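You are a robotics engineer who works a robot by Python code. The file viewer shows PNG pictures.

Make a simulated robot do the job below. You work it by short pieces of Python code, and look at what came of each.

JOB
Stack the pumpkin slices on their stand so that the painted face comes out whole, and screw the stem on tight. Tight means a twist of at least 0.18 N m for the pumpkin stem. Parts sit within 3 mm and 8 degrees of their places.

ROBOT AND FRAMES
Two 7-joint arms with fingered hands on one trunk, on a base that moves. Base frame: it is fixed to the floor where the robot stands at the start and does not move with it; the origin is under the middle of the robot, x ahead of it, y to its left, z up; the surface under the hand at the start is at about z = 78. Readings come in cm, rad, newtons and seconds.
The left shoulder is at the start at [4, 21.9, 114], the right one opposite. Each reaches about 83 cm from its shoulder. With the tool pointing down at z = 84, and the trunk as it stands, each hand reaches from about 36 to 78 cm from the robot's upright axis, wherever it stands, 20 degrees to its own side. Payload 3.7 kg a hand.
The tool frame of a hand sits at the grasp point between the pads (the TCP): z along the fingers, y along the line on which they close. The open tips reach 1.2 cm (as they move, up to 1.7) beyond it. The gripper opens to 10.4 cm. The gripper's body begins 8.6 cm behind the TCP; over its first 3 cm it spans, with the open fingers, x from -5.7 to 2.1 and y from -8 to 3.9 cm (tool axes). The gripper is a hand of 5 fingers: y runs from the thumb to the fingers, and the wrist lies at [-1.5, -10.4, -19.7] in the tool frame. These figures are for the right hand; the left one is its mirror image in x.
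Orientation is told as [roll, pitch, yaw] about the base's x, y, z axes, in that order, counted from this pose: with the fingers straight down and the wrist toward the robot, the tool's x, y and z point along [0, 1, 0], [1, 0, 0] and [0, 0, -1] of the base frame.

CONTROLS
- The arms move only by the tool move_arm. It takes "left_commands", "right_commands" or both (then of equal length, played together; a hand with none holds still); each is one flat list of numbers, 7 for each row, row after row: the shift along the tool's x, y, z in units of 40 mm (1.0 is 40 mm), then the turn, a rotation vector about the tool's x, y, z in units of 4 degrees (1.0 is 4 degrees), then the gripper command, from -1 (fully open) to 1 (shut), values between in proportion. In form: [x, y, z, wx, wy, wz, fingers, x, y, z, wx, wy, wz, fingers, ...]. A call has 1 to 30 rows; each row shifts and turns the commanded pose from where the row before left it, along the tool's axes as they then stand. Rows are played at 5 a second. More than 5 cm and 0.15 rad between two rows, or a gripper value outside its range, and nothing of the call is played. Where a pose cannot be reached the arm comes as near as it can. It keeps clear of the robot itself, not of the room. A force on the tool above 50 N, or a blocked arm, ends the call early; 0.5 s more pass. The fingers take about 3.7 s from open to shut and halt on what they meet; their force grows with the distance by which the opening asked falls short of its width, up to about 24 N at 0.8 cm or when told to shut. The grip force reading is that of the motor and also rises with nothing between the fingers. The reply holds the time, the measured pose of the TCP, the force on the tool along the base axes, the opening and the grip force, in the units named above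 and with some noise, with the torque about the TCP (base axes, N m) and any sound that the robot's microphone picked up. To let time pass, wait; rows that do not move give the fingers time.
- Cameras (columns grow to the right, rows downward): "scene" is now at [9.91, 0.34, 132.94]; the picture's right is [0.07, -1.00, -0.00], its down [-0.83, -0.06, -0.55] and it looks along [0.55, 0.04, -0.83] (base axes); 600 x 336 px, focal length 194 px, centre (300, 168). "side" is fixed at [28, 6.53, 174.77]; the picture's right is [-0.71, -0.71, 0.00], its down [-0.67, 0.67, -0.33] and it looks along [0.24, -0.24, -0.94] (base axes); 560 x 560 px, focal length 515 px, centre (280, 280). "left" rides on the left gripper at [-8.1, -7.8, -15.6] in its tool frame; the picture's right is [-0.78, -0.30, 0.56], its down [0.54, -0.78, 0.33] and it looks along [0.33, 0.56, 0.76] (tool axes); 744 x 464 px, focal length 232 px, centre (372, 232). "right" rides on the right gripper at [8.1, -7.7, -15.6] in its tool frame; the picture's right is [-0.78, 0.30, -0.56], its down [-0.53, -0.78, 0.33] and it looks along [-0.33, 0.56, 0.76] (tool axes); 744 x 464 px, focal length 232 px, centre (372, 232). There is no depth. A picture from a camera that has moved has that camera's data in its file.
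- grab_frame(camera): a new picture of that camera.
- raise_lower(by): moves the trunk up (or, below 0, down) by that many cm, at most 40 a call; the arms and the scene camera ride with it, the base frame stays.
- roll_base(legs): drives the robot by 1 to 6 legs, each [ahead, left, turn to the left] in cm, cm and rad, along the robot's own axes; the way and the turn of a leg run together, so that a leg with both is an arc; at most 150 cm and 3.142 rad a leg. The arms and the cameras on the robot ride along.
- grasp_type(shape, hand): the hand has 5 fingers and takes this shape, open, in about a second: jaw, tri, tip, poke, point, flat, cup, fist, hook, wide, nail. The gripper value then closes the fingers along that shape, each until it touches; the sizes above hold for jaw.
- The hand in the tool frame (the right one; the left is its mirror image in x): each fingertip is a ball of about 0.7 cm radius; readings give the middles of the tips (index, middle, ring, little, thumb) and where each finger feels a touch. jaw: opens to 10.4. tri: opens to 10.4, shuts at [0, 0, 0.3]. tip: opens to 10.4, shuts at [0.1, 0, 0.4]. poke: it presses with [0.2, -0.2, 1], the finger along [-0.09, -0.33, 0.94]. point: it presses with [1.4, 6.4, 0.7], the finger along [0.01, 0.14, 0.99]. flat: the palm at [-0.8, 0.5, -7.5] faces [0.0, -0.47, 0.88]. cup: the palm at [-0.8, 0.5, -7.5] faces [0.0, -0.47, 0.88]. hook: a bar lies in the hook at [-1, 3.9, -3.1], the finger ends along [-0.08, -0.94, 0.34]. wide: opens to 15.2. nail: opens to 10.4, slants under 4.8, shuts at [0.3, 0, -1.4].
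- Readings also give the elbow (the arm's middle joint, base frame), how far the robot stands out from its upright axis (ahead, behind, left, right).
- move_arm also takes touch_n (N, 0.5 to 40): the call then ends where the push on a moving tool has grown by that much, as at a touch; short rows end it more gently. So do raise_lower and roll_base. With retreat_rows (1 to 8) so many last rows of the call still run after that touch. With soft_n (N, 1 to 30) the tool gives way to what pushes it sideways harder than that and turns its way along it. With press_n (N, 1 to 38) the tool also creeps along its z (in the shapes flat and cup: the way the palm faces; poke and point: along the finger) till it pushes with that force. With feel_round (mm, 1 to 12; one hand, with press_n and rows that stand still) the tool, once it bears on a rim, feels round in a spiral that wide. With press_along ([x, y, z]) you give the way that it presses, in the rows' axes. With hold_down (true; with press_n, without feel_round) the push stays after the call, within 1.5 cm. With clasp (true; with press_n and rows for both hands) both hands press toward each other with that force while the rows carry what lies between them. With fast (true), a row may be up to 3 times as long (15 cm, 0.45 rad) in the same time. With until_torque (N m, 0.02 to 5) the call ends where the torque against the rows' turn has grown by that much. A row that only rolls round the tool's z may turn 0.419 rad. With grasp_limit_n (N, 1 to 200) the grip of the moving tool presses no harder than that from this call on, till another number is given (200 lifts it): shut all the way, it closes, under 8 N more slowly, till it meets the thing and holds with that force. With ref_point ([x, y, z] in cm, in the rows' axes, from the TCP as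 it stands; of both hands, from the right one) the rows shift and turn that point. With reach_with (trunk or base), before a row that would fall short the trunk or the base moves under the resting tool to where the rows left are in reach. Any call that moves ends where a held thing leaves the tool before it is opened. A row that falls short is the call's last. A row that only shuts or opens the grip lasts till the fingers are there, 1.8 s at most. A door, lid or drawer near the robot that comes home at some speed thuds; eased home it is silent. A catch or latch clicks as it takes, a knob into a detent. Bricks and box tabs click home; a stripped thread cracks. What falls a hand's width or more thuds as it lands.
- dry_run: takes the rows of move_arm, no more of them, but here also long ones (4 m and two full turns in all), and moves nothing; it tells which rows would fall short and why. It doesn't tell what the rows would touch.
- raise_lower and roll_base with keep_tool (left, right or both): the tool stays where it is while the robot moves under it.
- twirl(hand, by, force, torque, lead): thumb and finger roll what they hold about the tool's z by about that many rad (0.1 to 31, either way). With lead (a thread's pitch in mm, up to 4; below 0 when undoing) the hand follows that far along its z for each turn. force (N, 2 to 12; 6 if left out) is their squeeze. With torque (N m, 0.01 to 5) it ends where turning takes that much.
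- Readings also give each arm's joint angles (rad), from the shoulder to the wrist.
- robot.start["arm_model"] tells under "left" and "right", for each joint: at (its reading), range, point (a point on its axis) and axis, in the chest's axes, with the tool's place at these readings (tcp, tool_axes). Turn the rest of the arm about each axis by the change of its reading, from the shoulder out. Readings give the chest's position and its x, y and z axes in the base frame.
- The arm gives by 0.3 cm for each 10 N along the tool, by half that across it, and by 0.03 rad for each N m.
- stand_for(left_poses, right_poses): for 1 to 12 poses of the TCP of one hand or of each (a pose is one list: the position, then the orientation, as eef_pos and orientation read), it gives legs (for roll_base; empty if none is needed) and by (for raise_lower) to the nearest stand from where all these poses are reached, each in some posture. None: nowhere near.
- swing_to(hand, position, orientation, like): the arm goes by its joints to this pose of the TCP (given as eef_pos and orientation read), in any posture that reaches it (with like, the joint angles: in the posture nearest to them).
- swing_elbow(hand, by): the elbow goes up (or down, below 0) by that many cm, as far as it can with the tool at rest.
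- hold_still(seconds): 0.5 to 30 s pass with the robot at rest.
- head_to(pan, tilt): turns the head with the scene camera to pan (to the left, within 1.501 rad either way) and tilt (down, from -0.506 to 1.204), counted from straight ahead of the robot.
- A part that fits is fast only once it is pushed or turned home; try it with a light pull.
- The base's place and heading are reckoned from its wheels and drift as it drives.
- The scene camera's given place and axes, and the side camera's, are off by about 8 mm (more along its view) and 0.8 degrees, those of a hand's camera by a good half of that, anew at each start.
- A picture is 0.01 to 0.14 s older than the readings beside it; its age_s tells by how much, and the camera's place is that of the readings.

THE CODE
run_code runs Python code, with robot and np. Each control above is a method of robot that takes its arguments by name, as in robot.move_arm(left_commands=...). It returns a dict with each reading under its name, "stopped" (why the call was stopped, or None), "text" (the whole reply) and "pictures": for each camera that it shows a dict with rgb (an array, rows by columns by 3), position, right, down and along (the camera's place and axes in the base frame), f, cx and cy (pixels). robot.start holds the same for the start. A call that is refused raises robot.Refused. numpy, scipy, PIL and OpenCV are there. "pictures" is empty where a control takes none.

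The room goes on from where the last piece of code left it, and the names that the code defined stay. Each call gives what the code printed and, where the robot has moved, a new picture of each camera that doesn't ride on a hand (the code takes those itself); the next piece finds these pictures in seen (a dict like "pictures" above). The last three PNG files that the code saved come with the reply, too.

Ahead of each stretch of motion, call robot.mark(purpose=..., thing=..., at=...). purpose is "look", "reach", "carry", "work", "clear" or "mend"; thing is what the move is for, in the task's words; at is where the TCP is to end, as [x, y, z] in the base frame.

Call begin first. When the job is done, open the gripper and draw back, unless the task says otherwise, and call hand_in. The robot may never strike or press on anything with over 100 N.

Request:
begin()

```text
The code runs in /workdir/runs/start0.
t: 0.0
left_eef_pos: [58.66, 6.79, 106.98]
left_orientation: [0.0, 0.001, 0.001]
left_contact_force: [-0.1, -0.4, -0.4]
left_torque: [0.01, -0.01, -0.01]
left_finger_gap: 10.38
left_grasp_force: 0.0
left_shape: jaw
left_fingertips: [[-0.59, 5.82, 0.37], [1.08, 5.87, 0.37], [2.77, 5.96, -0.02], [4.29, 5.69, -1.91], [-0.01, -5.82, 0.24]]
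left_joint angles: [1.635, 0.386, -1.239, 1.48, 1.03, -1.6, 0.998]
left_elbow: [34.07, 32.16, 116.79]
right_eef_pos: [42.86, -33.92, 105.77]
right_orientation: [0.0, 0.001, 0.0]
right_contact_force: [0.0, -0.4, 0.1]
right_torque: [-0.01, 0.01, 0.04]
right_finger_gap: 10.38
right_grasp_force: 0.2
right_shape: jaw
right_fingertips: [[0.6, 5.8, 0.31], [-1.15, 5.9, 0.41], [-2.78, 5.89, -0.02], [-4.27, 5.67, -1.92], [0.0, -5.93, 0.19]]
right_joint angles: [1.065, 1.292, -0.55, 2.126, -1.848, 1.607, -2.461]
right_elbow: [13.18, -52.15, 110.89]
trunk travel left (down, up): [-37.7, 9.4]
robot x, y, heading: [-0.02, 0.13, -0.003]
stands out: [66.2, 35.8, 39.3, 59.7]
chest position: [0.2, -0.12, 113.95]
chest axes: [[1.0, 0.0, -0.0021], [0.0, 1.0, 0.0013], [0.0021, -0.0013, 1.0]]
head pan, tilt: [0.068, 0.983]
at 0 s; pictures: scene, side
```

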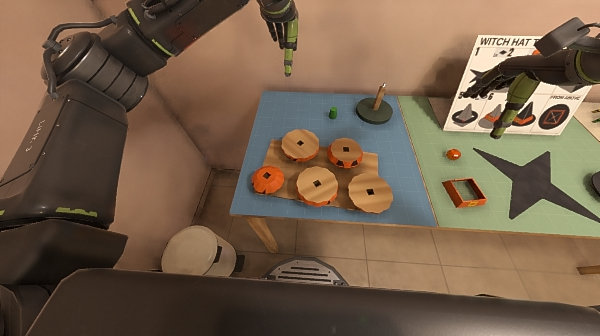

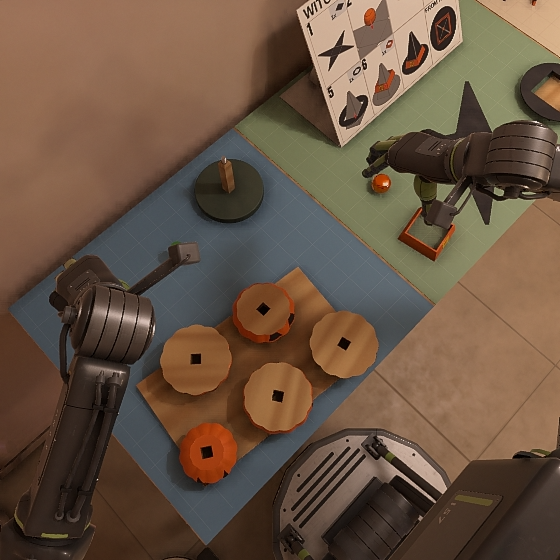

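```python
from PIL import Image
import cv2
print(robot.start.keys())
P=robot.start['pictures']
for k,v in P.items():
    print(k,{a:b for a,b in v.items() if a!='rgb'})
def crop(p,box,s,name):
    im=Image.fromarray(p['rgb']).crop(box); im=im.resize((int(im.width*s),int(im.height*s)),Image.LANCZOS); im.save(name)
crop(P['scene'],(230,70,430,230),6,'a.png')
crop(P['side'],(130,140,400,500),4,'b.png')
r=robot.grab_frame(camera='left'); L0=r['pictures']['left']
r=robot.grab_frame(camera='right'); R0=r['pictures']['right']
Image.fromarray(np.vstack([L0['rgb'],R0['rgb']])).resize((1116,1392),Image.LANCZOS).save('c.png')
print(r['text'])
print(robot.start['arm_model'])
```

```text
dict_keys(['stopped', 'text', 't', 'left_eef_pos', 'left_orientation', 'left_contact_force', 'left_torque', 'left_finger_gap', 'left_grasp_force', 'left_shape', 'left_fingertips', 'left_joint angles', 'left_elbow', 'right_eef_pos', 'right_orientation', 'right_contact_force', 'right_torque', 'right_finger_gap', 'right_grasp_force', 'right_shape', 'right_fingertips', 'right_joint angles', 'right_elbow', 'trunk travel left (down, up)', 'robot x, y, heading', 'stands out', 'chest position', 'chest axes', 'head pan, tilt', 'pictures', 'arm_model'])
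scene {'position': array([  9.91,   0.34, 132.94]), 'right': array([ 0.0675, -0.9977, -0.0015]), 'down': array([-0.8313, -0.0554, -0.5531]), 'along': array([ 0.5517,  0.0386, -0.8331]), 'f': 193.9, 'cx': 300.0, 'cy': 168.0, 'age_s': 0.092}
right {'position': array([ 35.19, -25.72, 121.42]), 'right': array([ 0.2954, -0.7762,  0.5569]), 'down': array([-0.7777, -0.534 , -0.3319]), 'along': array([ 0.555 , -0.335 , -0.7614]), 'f': 232.0, 'cx': 372.0, 'cy': 232.0, 'age_s': 0.081}
left {'position': array([ 51.03,  -1.42, 122.53]), 'right': array([-0.2949, -0.7772, -0.556 ]), 'down': array([-0.7779,  0.5331, -0.3327]), 'along': array([ 0.555 ,  0.3344, -0.7617]), 'f': 232.0, 'cx': 372.0, 'cy': 232.0, 'age_s': 0.092}
side {'position': array([ 28.  ,   6.53, 174.77]), 'right': array([-0.7073, -0.7069,  0.    ]), 'down': array([-0.6664,  0.6668, -0.3336]), 'along': array([ 0.2359, -0.236 , -0.9427]), 'f': 514.6, 'cx': 280.0, 'cy': 280.0, 'age_s': 0.09}
taken
{'left': {'at': [1.63502, 0.38502, -1.23953, 1.48074, 1.03027, -1.60117, 0.99815], 'range': [[-1.15192, 2.96706], [-0.40143, 2.56563], [-2.56563, 2.56563], [0.03491, 2.51327], [-2.86234, 2.86234], [-2.00713, 2.00713], [-3.00197, 3.00197]], 'point': [[3.77, 15.22, 0.05], [3.77, 22.07, 0.04], [12.57, 25.64, 0.62], [33.77, 32.23, 2.66], [39.43, 25.28, 6.03], [47.69, 8.58, 13.06], [51.01, 8.58, 8.68]], 'axis': [[0.0, -1.0, 0.0013], [-0.0662, 0.0013, 0.9978], [-0.9248, -0.3756, -0.0608], [0.1844, -0.3026, -0.9351], [-0.4147, 0.8386, -0.3532], [-0.6692, -0.5441, -0.5062], [-0.6038, 0.001, 0.7972]], 'slides': [False, False, False, False, False, False, False], 'tcp': [58.19, 7.05, -6.63], 'tool_axes': [[-0.0015, 1.0, -0.0024], [1.0, 0.0015, 0.0024], [0.0024, -0.0024, -1.0]]}, 'right': {'at': [1.06395, 1.29189, -0.54908, 2.12546, -1.84918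, 1.60762, -2.46144], 'range': [[-1.15192, 2.96706], [-0.40143, 2.56563], [-2.56563, 2.56563], [0.03491, 2.51327], [-2.86234, 2.86234], [-2.00713, 2.00713], [-3.00197, 3.00197]], 'point': [[3.77, -14.91, 0.09], [3.77, -21.76, 0.1], [6.06, -30.91, -1.16], [13.11, -51.97, -3.08], [20.02, -47.56, 1.89], [31.9, -35.03, 11.8], [35.23, -35.04, 7.42]], 'axis': [[0.0, -1.0, 0.0013], [-0.4836, -0.0012, -0.8753], [0.241, -0.9615, -0.1318], [-0.4654, -0.2337, 0.8537], [0.597, 0.6292, 0.4977], [-0.5004, 0.777, -0.382], [0.6046, -0.0022, -0.7965]], 'slides': [False, False, False, False, False, False, False], 'tcp': [42.42, -33.58, -7.89], 'tool_axes': [[0.0006, 1.0, -0.0023], [1.0, -0.0006, 0.0035], [0.0035, -0.0023, -1.0]]}}
at 0 s; pictures: a.png, b.png, c.png
```

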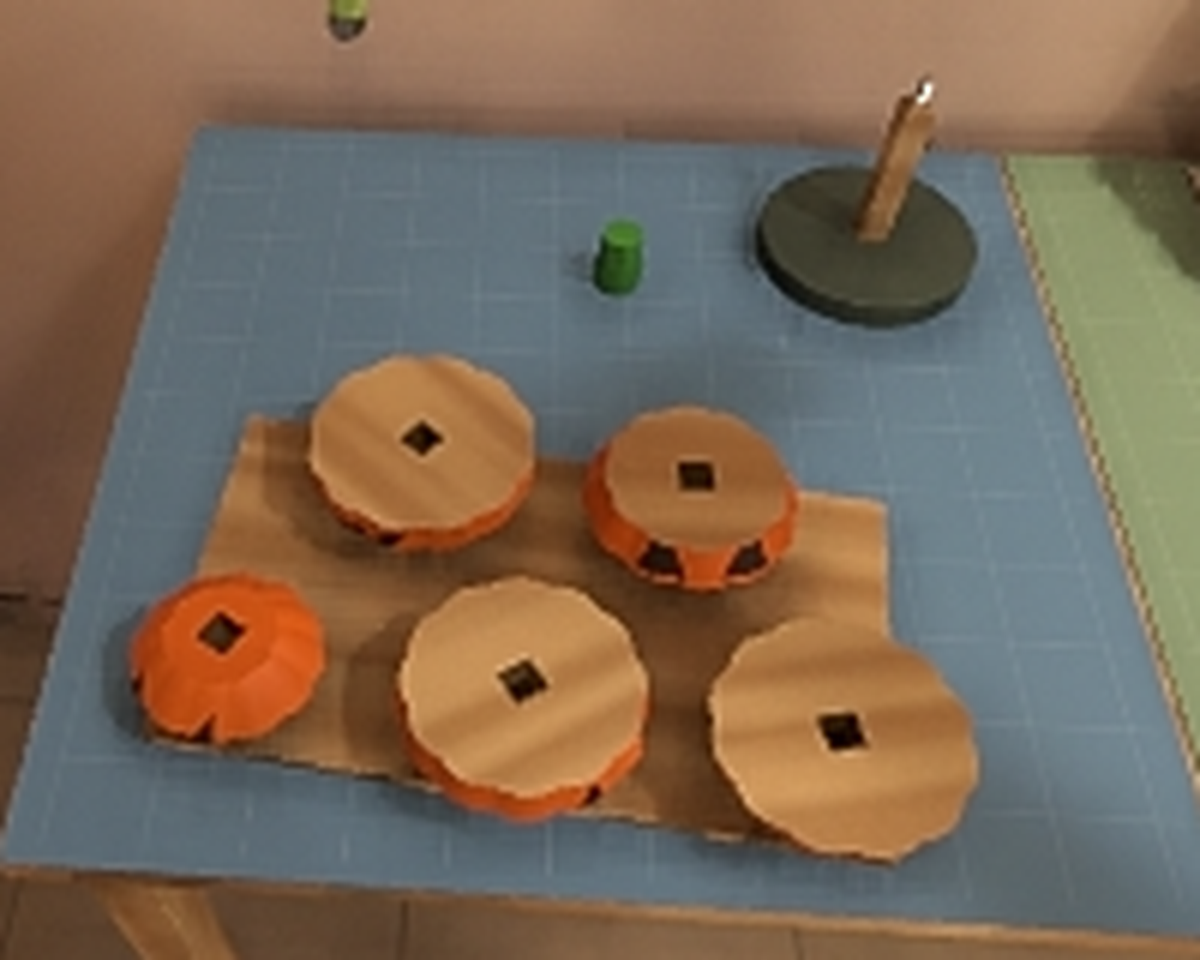

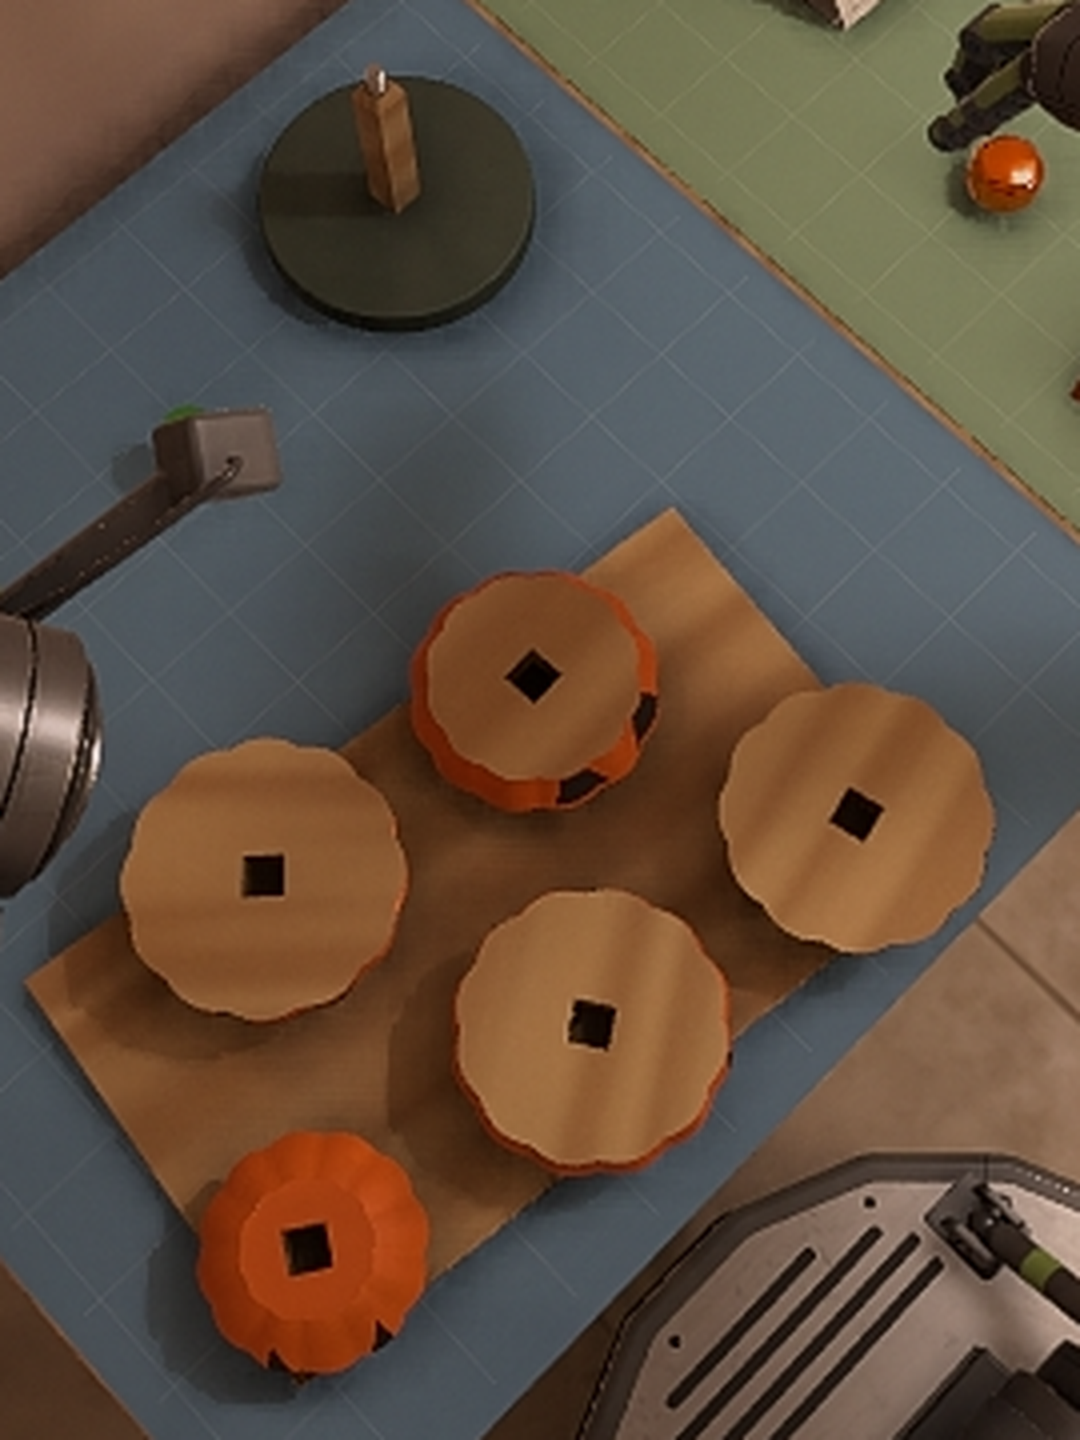

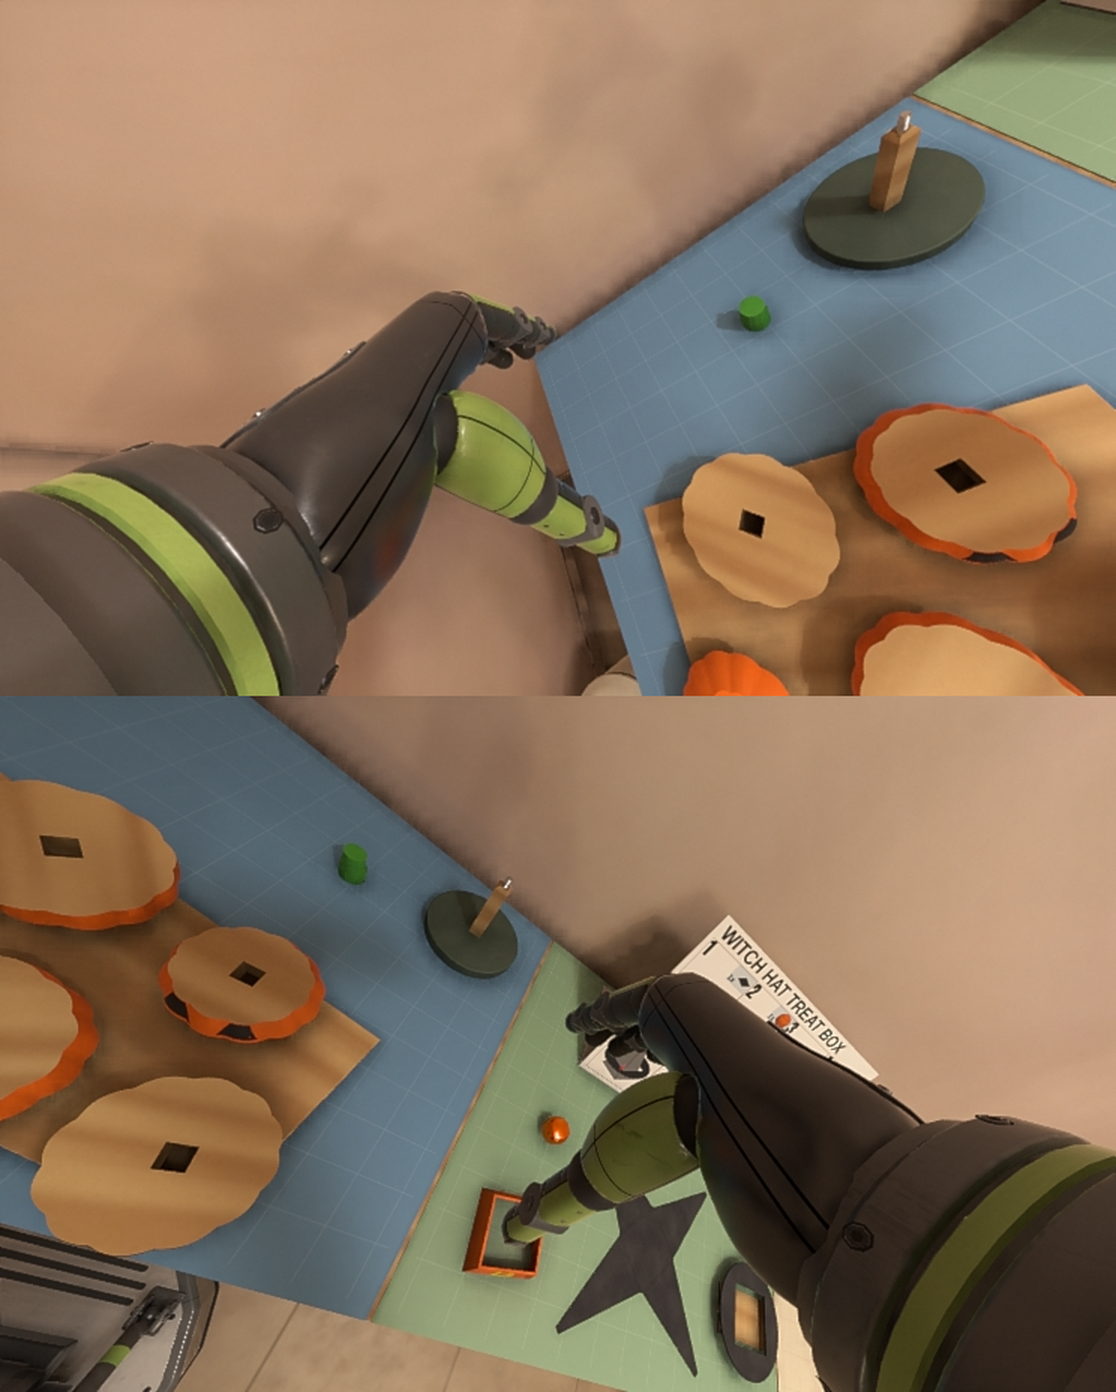

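```python
def grab(cam,n=4):
    ims=[];p=None
    for i in range(n):
        p=robot.grab_frame(camera=cam)['pictures'][cam]; ims.append(p['rgb'].astype(np.float32))
    q=dict(p); q['rgb']=np.clip(np.mean(ims,0)+.5,0,255).astype(np.uint8); return q
C0={c:grab(c,6) for c in ['scene','side','left','right']}
def zoom(p,box,s,gamma=1.0,ticks=10):
    im=p['rgb'][box[1]:box[3],box[0]:box[2]]
    im=(255*(im/255.)**gamma).astype(np.uint8)
    im=cv2.resize(im,None,fx=s,fy=s,interpolation=cv2.INTER_CUBIC)
    im=np.ascontiguousarray(im)
    if ticks:
        for u in range((box[0]//ticks+1)*ticks,box[2],ticks):
            x=int((u-box[0]+.5)*s); cv2.line(im,(x,0),(x,7),(255,255,255),1); cv2.putText(im,str(u),(x-12,20),0,0.4,(255,255,255),1)
        for v in range((box[1]//ticks+1)*ticks,box[3],ticks):
            y=int((v-box[1]+.5)*s); cv2.line(im,(0,y),(7,y),(255,255,255),1); cv2.putText(im,str(v),(9,y+4),0,0.4,(255,255,255),1)
    return im
def save(im,n): Image.fromarray(im).save(n)
save(zoom(C0['scene'],(245,120,400,220),9,0.7),'a.png')
save(zoom(C0['right'],(0,40,270,390),4,0.7,20),'b.png')
save(zoom(C0['side'],(150,270,390,495),6,0.7),'c.png')
print(robot.grab_frame(camera='scene').keys())
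```

```text
dict_keys(['stopped', 'text', 'taken', 'pictures'])
at 0 s; pictures: a.png, b.png, c.png
```

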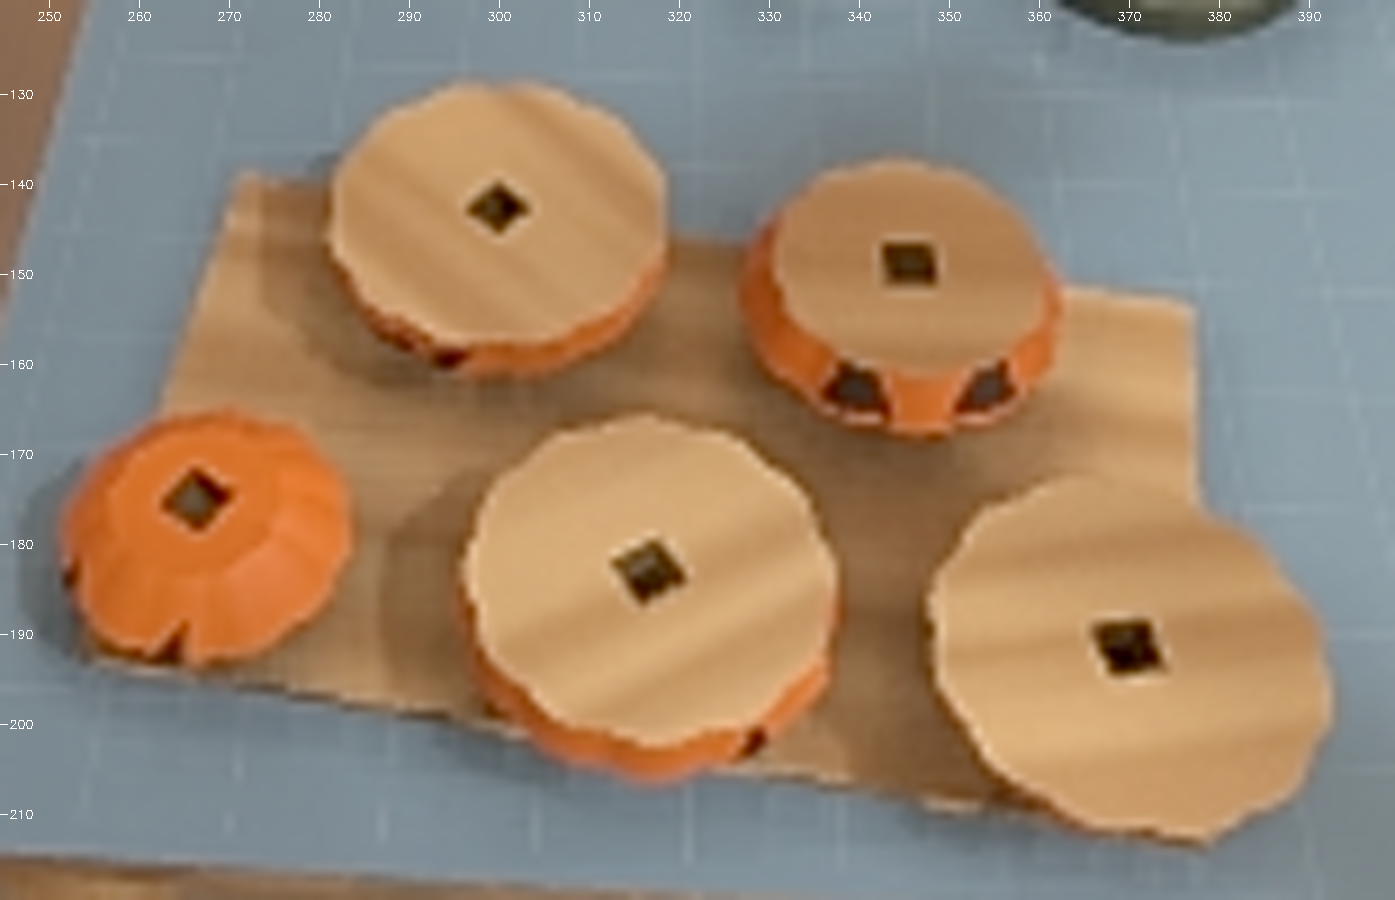

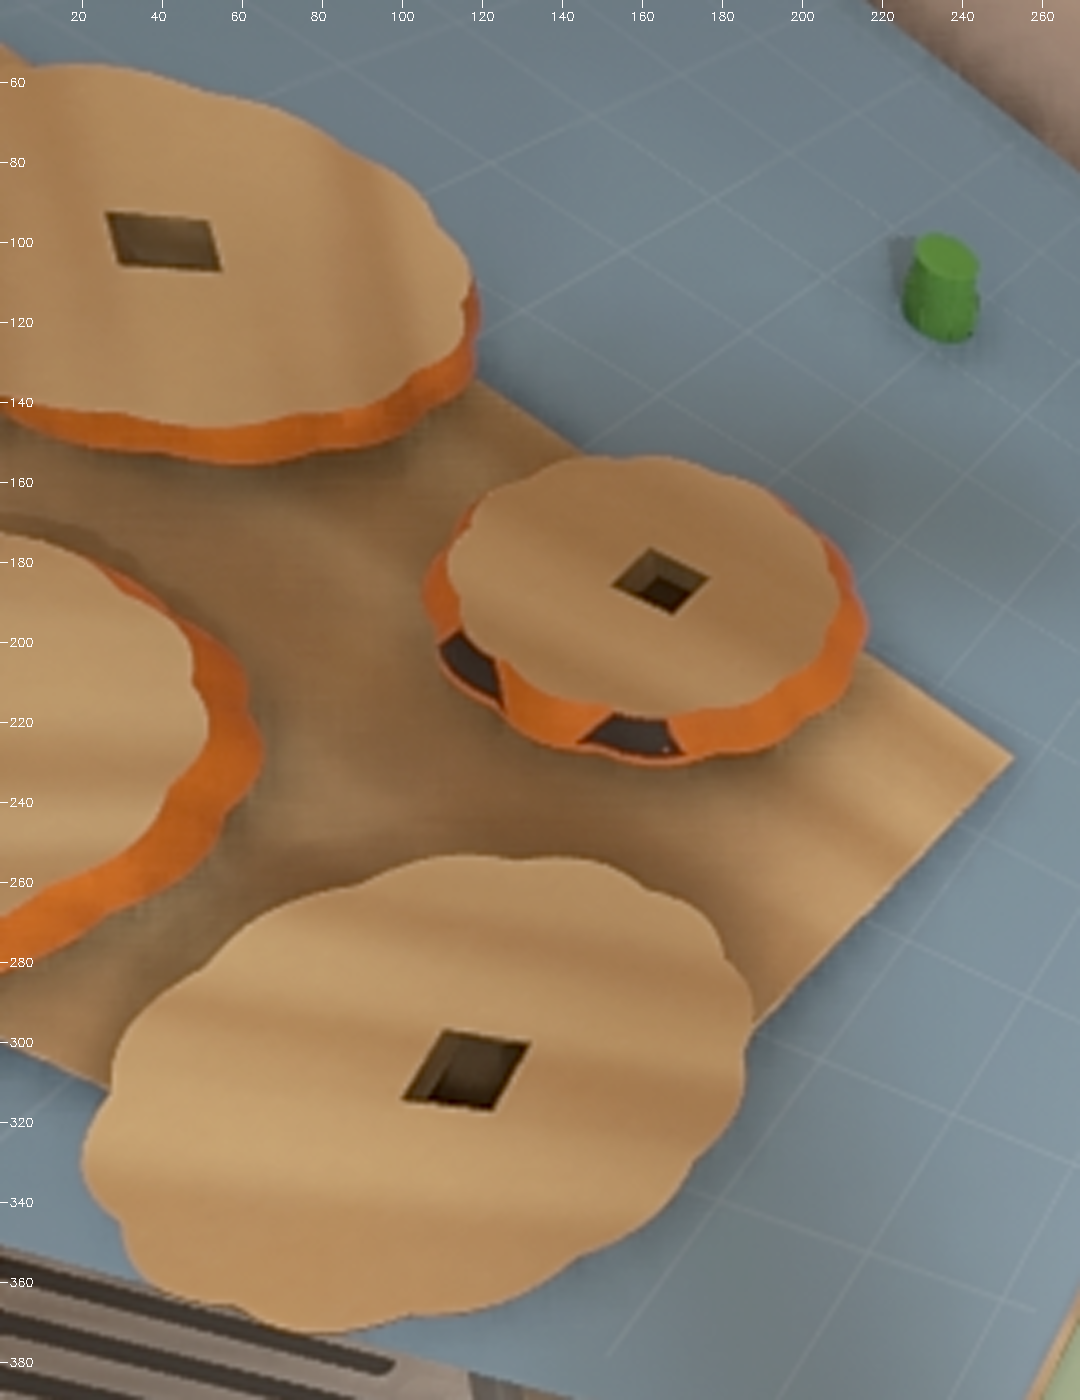

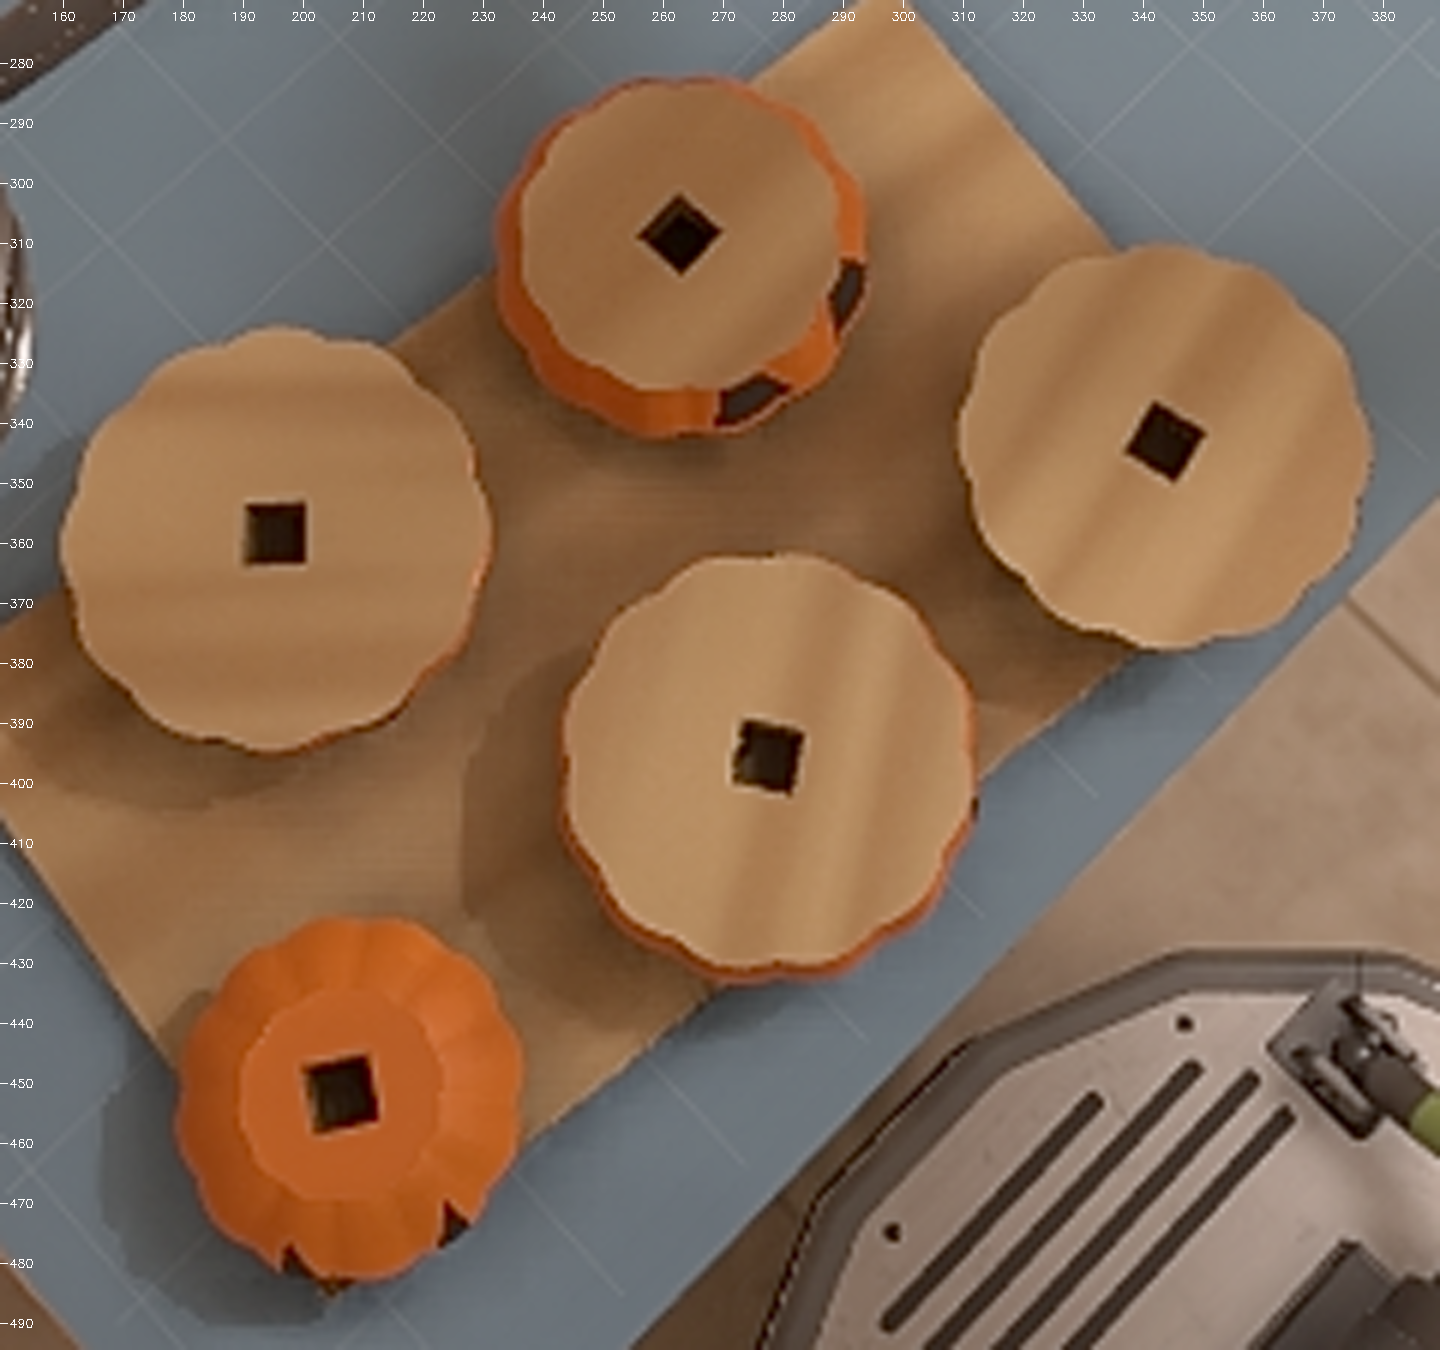

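```python
def tile(ims,cols):
    h=max(i.shape[0] for i in ims); w=max(i.shape[1] for i in ims)
    rows=(len(ims)+cols-1)//cols
    o=np.zeros((h*rows,w*cols,3),np.uint8)
    for k,i in enumerate(ims): o[(k//cols)*h:(k//cols)*h+i.shape[0],(k%cols)*w:(k%cols)*w+i.shape[1]]=i
    return o
save(tile([zoom(C0['scene'],(322,70,402,135),9,0.7),zoom(C0['side'],(188,148,270,230),9,0.7),zoom(C0['left'],(525,65,665,190),5,0.7),zoom(C0['right'],(275,112,355,192),9,0.7)],2),'a.png')
save(zoom(C0['left'],(420,180,744,464),4,0.7,20),'b.png')
```

```text
at 0 s; pictures: a.png, b.png
```

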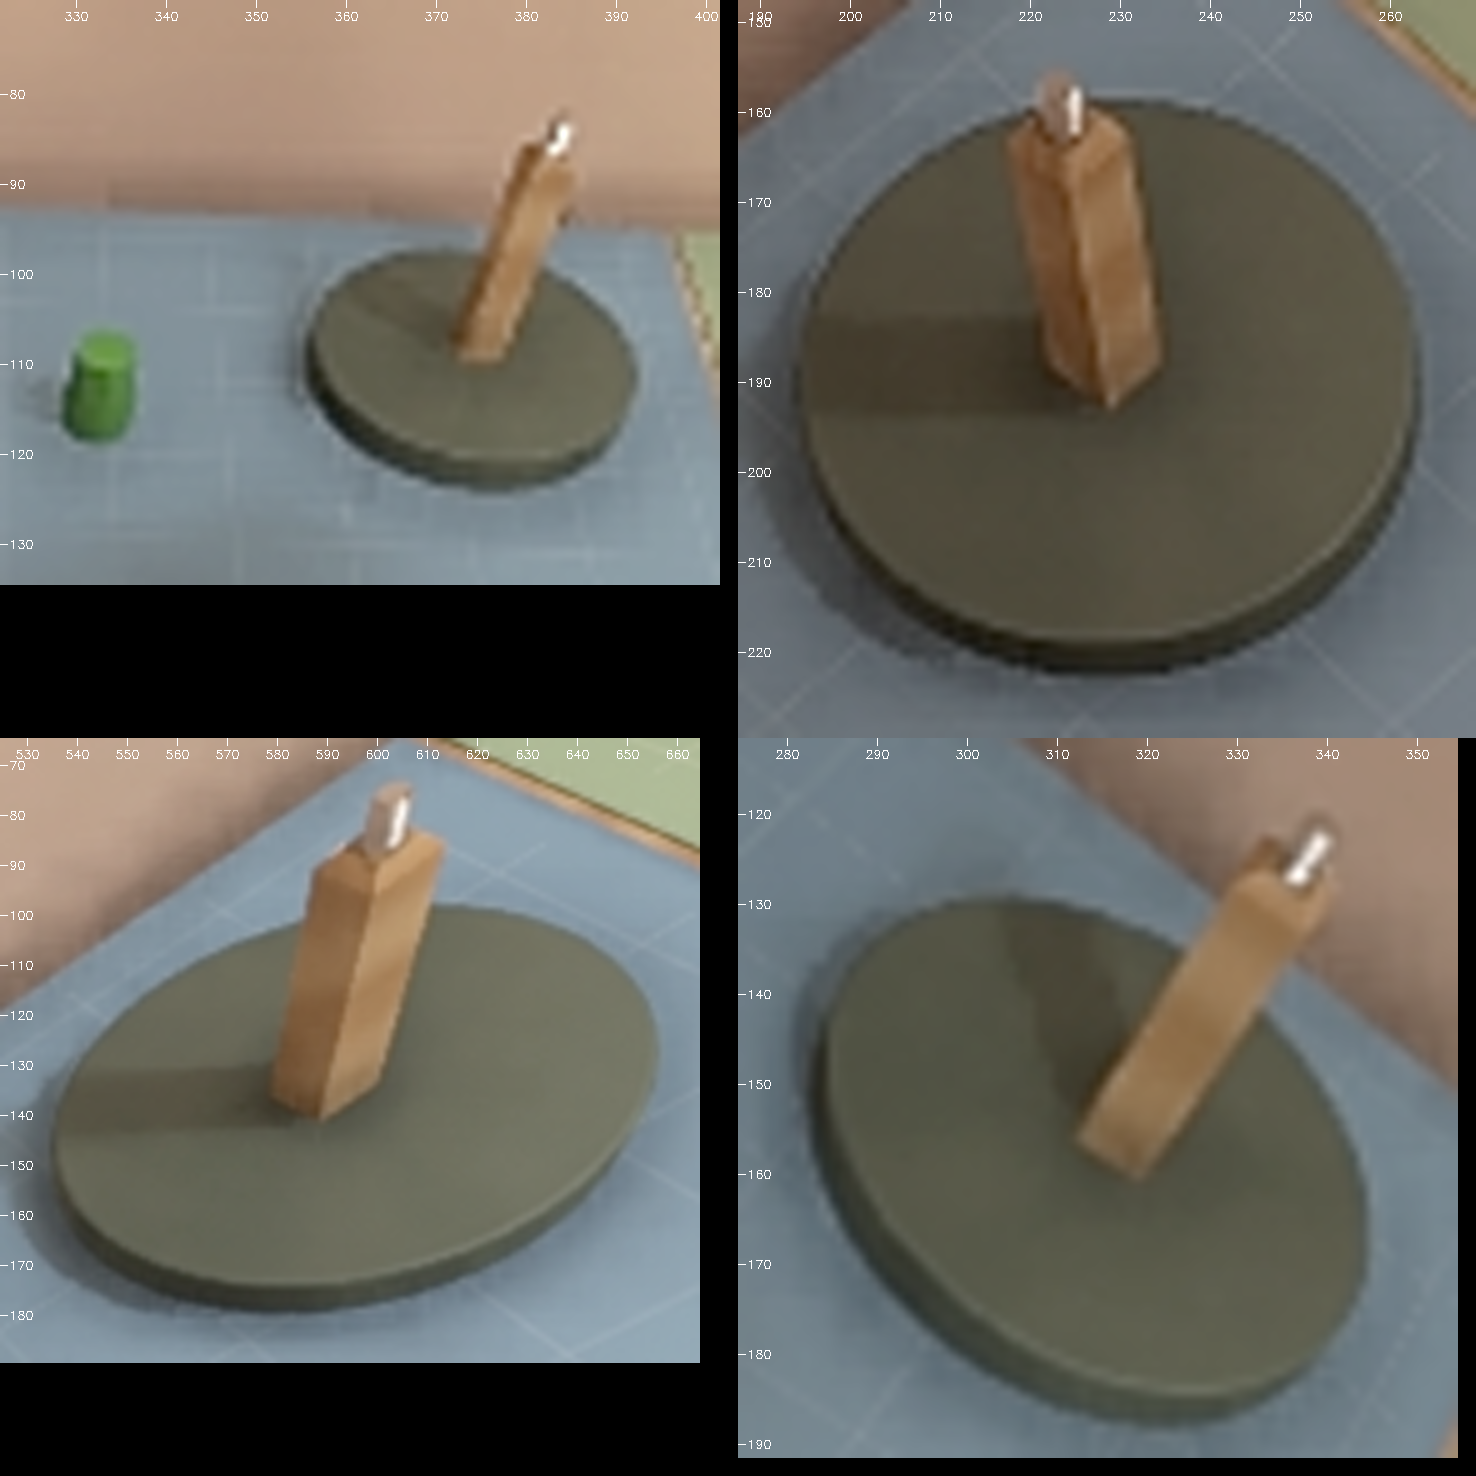

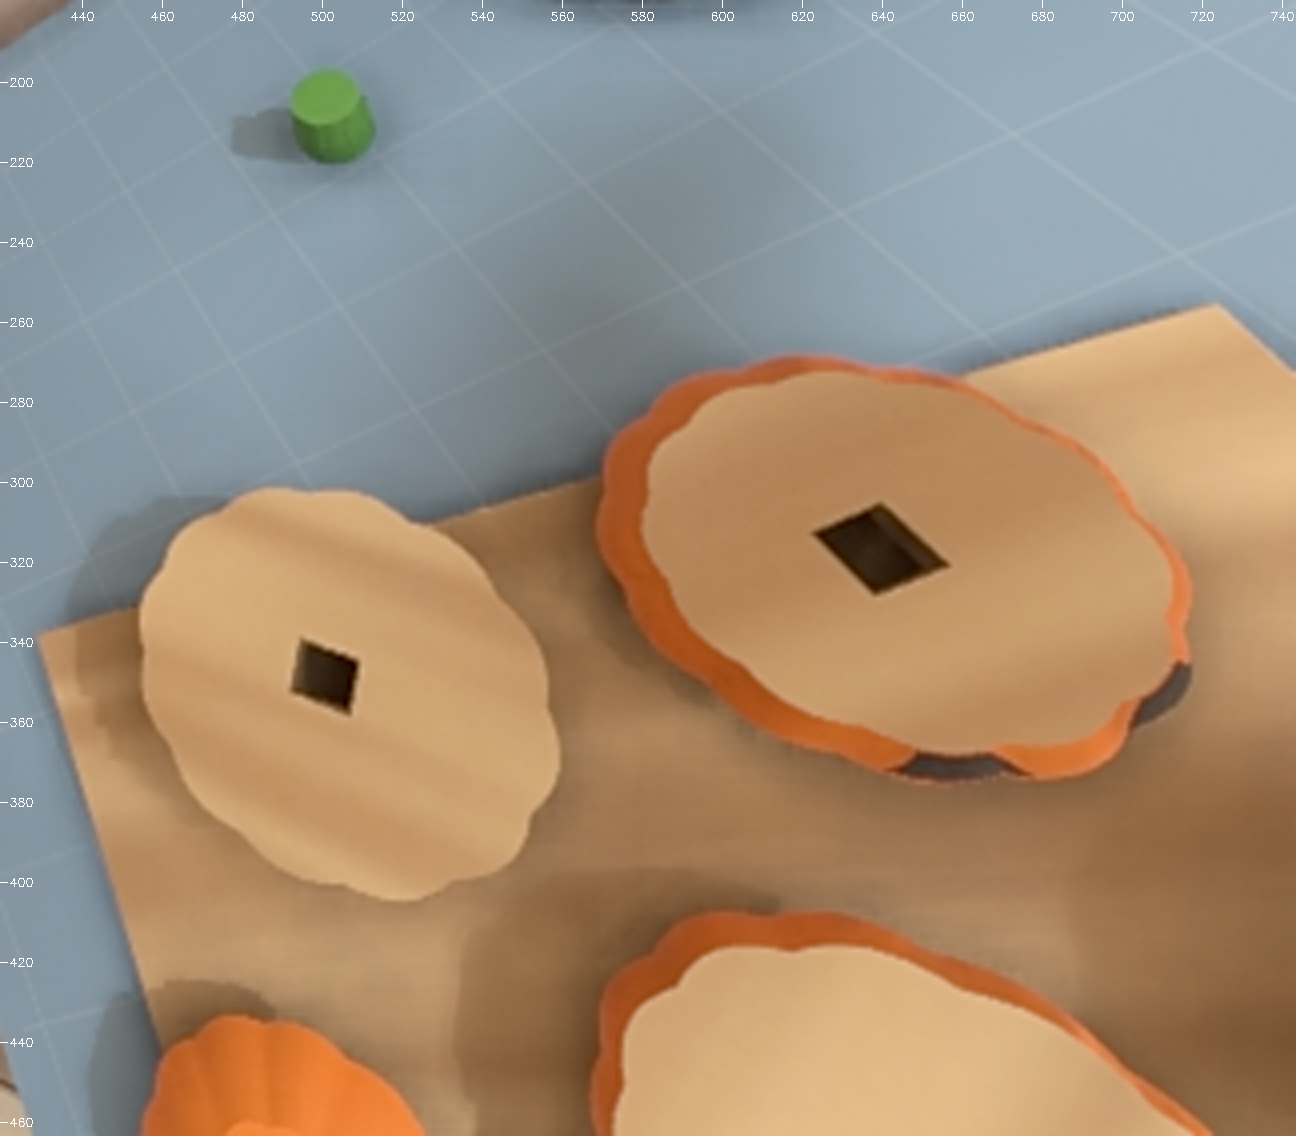

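```python
from scipy.optimize import least_squares
from scipy.spatial.transform import Rotation as Rot
def camR(p): 
    M=np.array([p['right'],p['down'],p['along']]).T
    u,s,vt=np.linalg.svd(M); return u@vt
def corr(p,d):
    R=camR(p); return dict(p,pos=np.array(p['position'])+R@d[:3],R=R@Rot.from_rotvec(d[3:]).as_matrix())
def proj(c,X):
    q=(np.atleast_2d(X)-c['pos'])@c['R']; return np.c_[c['cx']+c['f']*q[:,0]/q[:,2],c['cy']+c['f']*q[:,1]/q[:,2]]
def ray(c,uv):
    uv=np.atleast_2d(uv); d=np.c_[(uv[:,0]-c['cx'])/c['f'],(uv[:,1]-c['cy'])/c['f'],np.ones(len(uv))]@c['R'].T; return d
def onz(c,uv,z):
    d=ray(c,uv); return c['pos']+d*((z-c['pos'][2])/d[:,2])[:,None]
def tri(obs):
    A=np.zeros((3,3));b=np.zeros(3)
    for c,uv in obs:
        d=ray(c,uv)[0]; d/=np.linalg.norm(d); M=np.eye(3)-np.outer(d,d); A+=M; b+=M@c['pos']
    return np.linalg.solve(A,b)
def Z(o,s,pts): return np.array(o)+np.array(pts,float)/s
H={'scene':{k:Z((245,120),9,v) for k,v in dict(A=[(499,182),(529,208),(499,234),(467,207)],B=[(881,241),(935,243),(939,286),(883,284)],C=[(199,467),(233,492),(199,532),(163,504)],D=[(657,538),(688,581),(642,606),(611,561)],E=[(1091,622),(1153,617),(1168,672),(1105,677)]).items()},
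'right':{k:Z((0,40),4,v) for k,v in dict(A=[(105,211),(208,221),(222,272),(118,265)],B=[(650,548),(710,577),(673,614),(611,585)],E=[(443,1029),(531,1042),(493,1111),(401,1099)]).items()},
'side':{k:Z((150,270),6,v) for k,v in dict(A=[(245,504),(306,502),(306,564),(244,566)],B=[(680,194),(723,232),(681,275),(638,236)],C=[(304,1066),(368,1054),(379,1122),(315,1135)],D=[(742,718),(806,728),(794,796),(730,784)],E=[(1156,400),(1207,433),(1174,483),(1124,449)]).items()},
'left':{k:Z((420,180),4,v) for k,v in dict(A=[(302,638),(360,659),(351,715),(291,691)],B=[(881,502),(950,565),(876,595),(811,533)]).items()}}
H['scene']['P']=Z((322,70),9,[(460,361),(503,362)])
H['side']['P']=Z((188,148),9,[(309,366),(374,409),(424,364)])
H['left']['P']=Z((525,65),5,[(271,363),(319,384),(380,346)])
H['right']['P']=Z((275,112),9,[(338,401),(400,443)])
PT={'bfl':{'scene':Z((245,120),9,(240,172)),'left':Z((420,180),4,(39,635)),'side':Z((130,140),4,(24,984))},
'bfr':{'scene':Z((245,120),9,(1194,302)),'left':Z((420,180),4,(1218,303)),'right':Z((0,40),4,(1015,758)),'side':Z((130,140),4,(673,507))},
'stem':{'scene':Z((322,70),9,(105,349)),'left':Z((420,180),4,(326,97)),'right':Z((0,40),4,(946,257))},
'tip':{'scene':Z((322,70),9,(563,122)),'side':Z((188,148),9,(322,82)),'left':Z((525,65),5,(393,57)),'right':Z((275,112),9,(580,90))}}
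cams=['scene','side','left','right']
c0={c:corr(C0[c],np.zeros(6)) for c in cams}
def sq(x,y,z,a,s): 
    t=a+np.pi/4+np.arange(4)*np.pi/2; return np.c_[x+s/2**.5*np.cos(t),y+s/2**.5*np.sin(t),np.full(4,z)]
init={}
for k in 'ABCDE':
    X=tri([(c0[c],H[c][k].mean(0)) for c in cams if k in H[c]])
    q=onz(c0['side'],H['side'][k],X[2]); e=q[1]-q[0]; a=(np.arctan2(e[1],e[0])+np.pi/4)%(np.pi/2)-np.pi/4
    init[k]=[*X,a]; print(k,X.round(2),np.degrees(a),np.linalg.norm(e))
pin={k:tri([(c0[c],uv) for c,uv in v.items()]) for k,v in PT.items()}; print(pin)
init['P']=[*pin['tip'][:2],79.5,-0.1]
keys='ABCDEP'
def unpack(x):
    return {c:x[6*i:6*i+6] for i,c in enumerate(cams)},{k:x[24+4*i:28+4*i] for i,k in enumerate(keys)},{k:x[48+3*i:51+3*i] for i,k in enumerate(PT)},x[-2],x[-1]
x0=np.r_[np.zeros(24),np.concatenate([init[k] for k in keys]),np.concatenate([pin[k] for k in PT]),1.8,1.7]
match={}
for c in cams:
    for k in H[c]:
        pr=proj(c0[c],sq(*init[k],1.8)); o=H[c][k]
        if k!='P': pr=pr-pr.mean(0)+o.mean(0); match[c,k]=[np.argmin(np.linalg.norm(pr-u,axis=1)) for u in o]
match['scene','P']=[1,2];match['right','P']=[1,2];match['side','P']=[0,1,2];match['left','P']=[0,1,2]
def res(x):
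    d,S,Q,s,sp=unpack(x); r=[]
    for c in cams:
        cc=corr(C0[c],d[c]); w=1 if c in('scene','side') else .55
        r+=list(d[c][:3]/(w*np.array([.45,.45,.7])))+list(d[c][3:]/(w*.008))
        for k in H[c]: r+=list(((proj(cc,sq(*S[k],sp if k=='P' else s))[match[c,k]]-H[c][k])/.35).ravel())
        for k in PT:
            if c in PT[k]: r+=list((proj(cc,Q[k])[0]-PT[k][c])/.4)
    r+=list((Q['tip'][:2]-S['P'][:2])/.03); r.append((Q['bfl'][2]-Q['bfr'][2])/.03)
    return np.array(r)
sol=least_squares(res,x0); D,S,Q,s,sp=unpack(sol.x)
np.set_printoptions(precision=3,suppress=True,linewidth=150)
print(np.sqrt(np.mean(sol.fun**2)),D,s,sp)
for k in S: print(k,S[k][:3],np.degrees(S[k][3]))
print(Q)
CC={c:corr(C0[c],D[c]) for c in cams}
```

```text
A [50.99  3.83 84.45] -43.117415279831306 1.7991373446308214
B [ 49.2  -10.83  84.6 ] 2.551957861720272 1.7875314186689193
C [37.93 12.9  85.35] -34.81340490433968 1.7770355081432498
D [35.68 -1.57 86.77] 36.22729960340712 1.8197687192542609
E [ 34.52 -16.65  84.87] 10.81227090747676 1.776839262309094
{'bfl': array([56.04315392, 14.57136552, 80.32692319]), 'bfr': array([ 51.63588435, -22.49231258,  80.1547576 ]), 'stem': array([69.41712659, -8.08617422, 83.78988604]), 'tip': array([ 73.14963824, -24.25050441,  92.31075923])}
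0.657004570102139 {'scene': array([-0.423,  0.44 , -0.217, -0.012, -0.005,  0.002]), 'side': array([ 0.036, -0.264,  0.932,  0.007,  0.003, -0.01 ]), 'left': array([-0.168, -0.248, -0.382,  0.001, -0.003, -0.006]), 'right': array([-0.136,  0.114,  0.153, -0.003,  0.003,  0.004])} 1.839032842990367 1.8220950322069418
A [51.166  3.818 83.401] -41.825428452858404
B [ 49.454 -11.125  83.41 ] 3.732636540785706
C [38.094 12.884 83.356] -33.250658986000076
D [36.368 -2.046 83.328] 35.18164727274832
E [ 34.624 -16.987  83.456] 12.86117016981288
P [ 74.136 -24.826  79.792] 5.513749081060739
{'bfl': array([56.393, 14.8  , 78.452]), 'bfr': array([ 52.1  , -23.122,  78.452]), 'stem': array([70.582, -8.006, 81.814]), 'tip': array([ 74.141, -24.828,  91.137])}
at 0 s; pictures: none, as the robot has not moved
```

```python
def rect(c,ctr,half,z,ppc=25,gamma=.7):
    n=int(2*half*ppc); g=(np.arange(n)+.5)/ppc-half
    X=ctr[0]-g[:,None]+0*g[None,:]; Y=ctr[1]-g[None,:]+0*g[:,None]
    uv=proj(c,np.c_[X.ravel(),Y.ravel(),np.full(n*n,z)])-.5
    im=cv2.remap(c['rgb'],uv[:,0].reshape(n,n).astype(np.float32),uv[:,1].reshape(n,n).astype(np.float32),cv2.INTER_CUBIC)
    return np.ascontiguousarray((255*(im/255.)**gamma).astype(np.uint8))
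ims=[]
for k in 'EADBCP':
  for c in ['side','right' if k in 'EABD' else ('left' if k=='P' else 'scene')]:
    im=rect(CC[c],S[k],7.5,S[k][2])
    for r_ in (3,4,5,6,7): 
        for t in np.arange(0,360,6): im[int(187.5+r_*25*np.sin(np.radians(t))),int(187.5+r_*25*np.cos(np.radians(t)))]=(255,255,255)
    cv2.putText(im,k+c,(3,15),0,.5,(255,255,0)); ims.append(im)
save(tile(ims,4),'a.png')
save(zoom(C0['scene'],(335,165,400,220),20,0.6),'b.png')
```

```text
at 0 s; pictures: a.png, b.png
```

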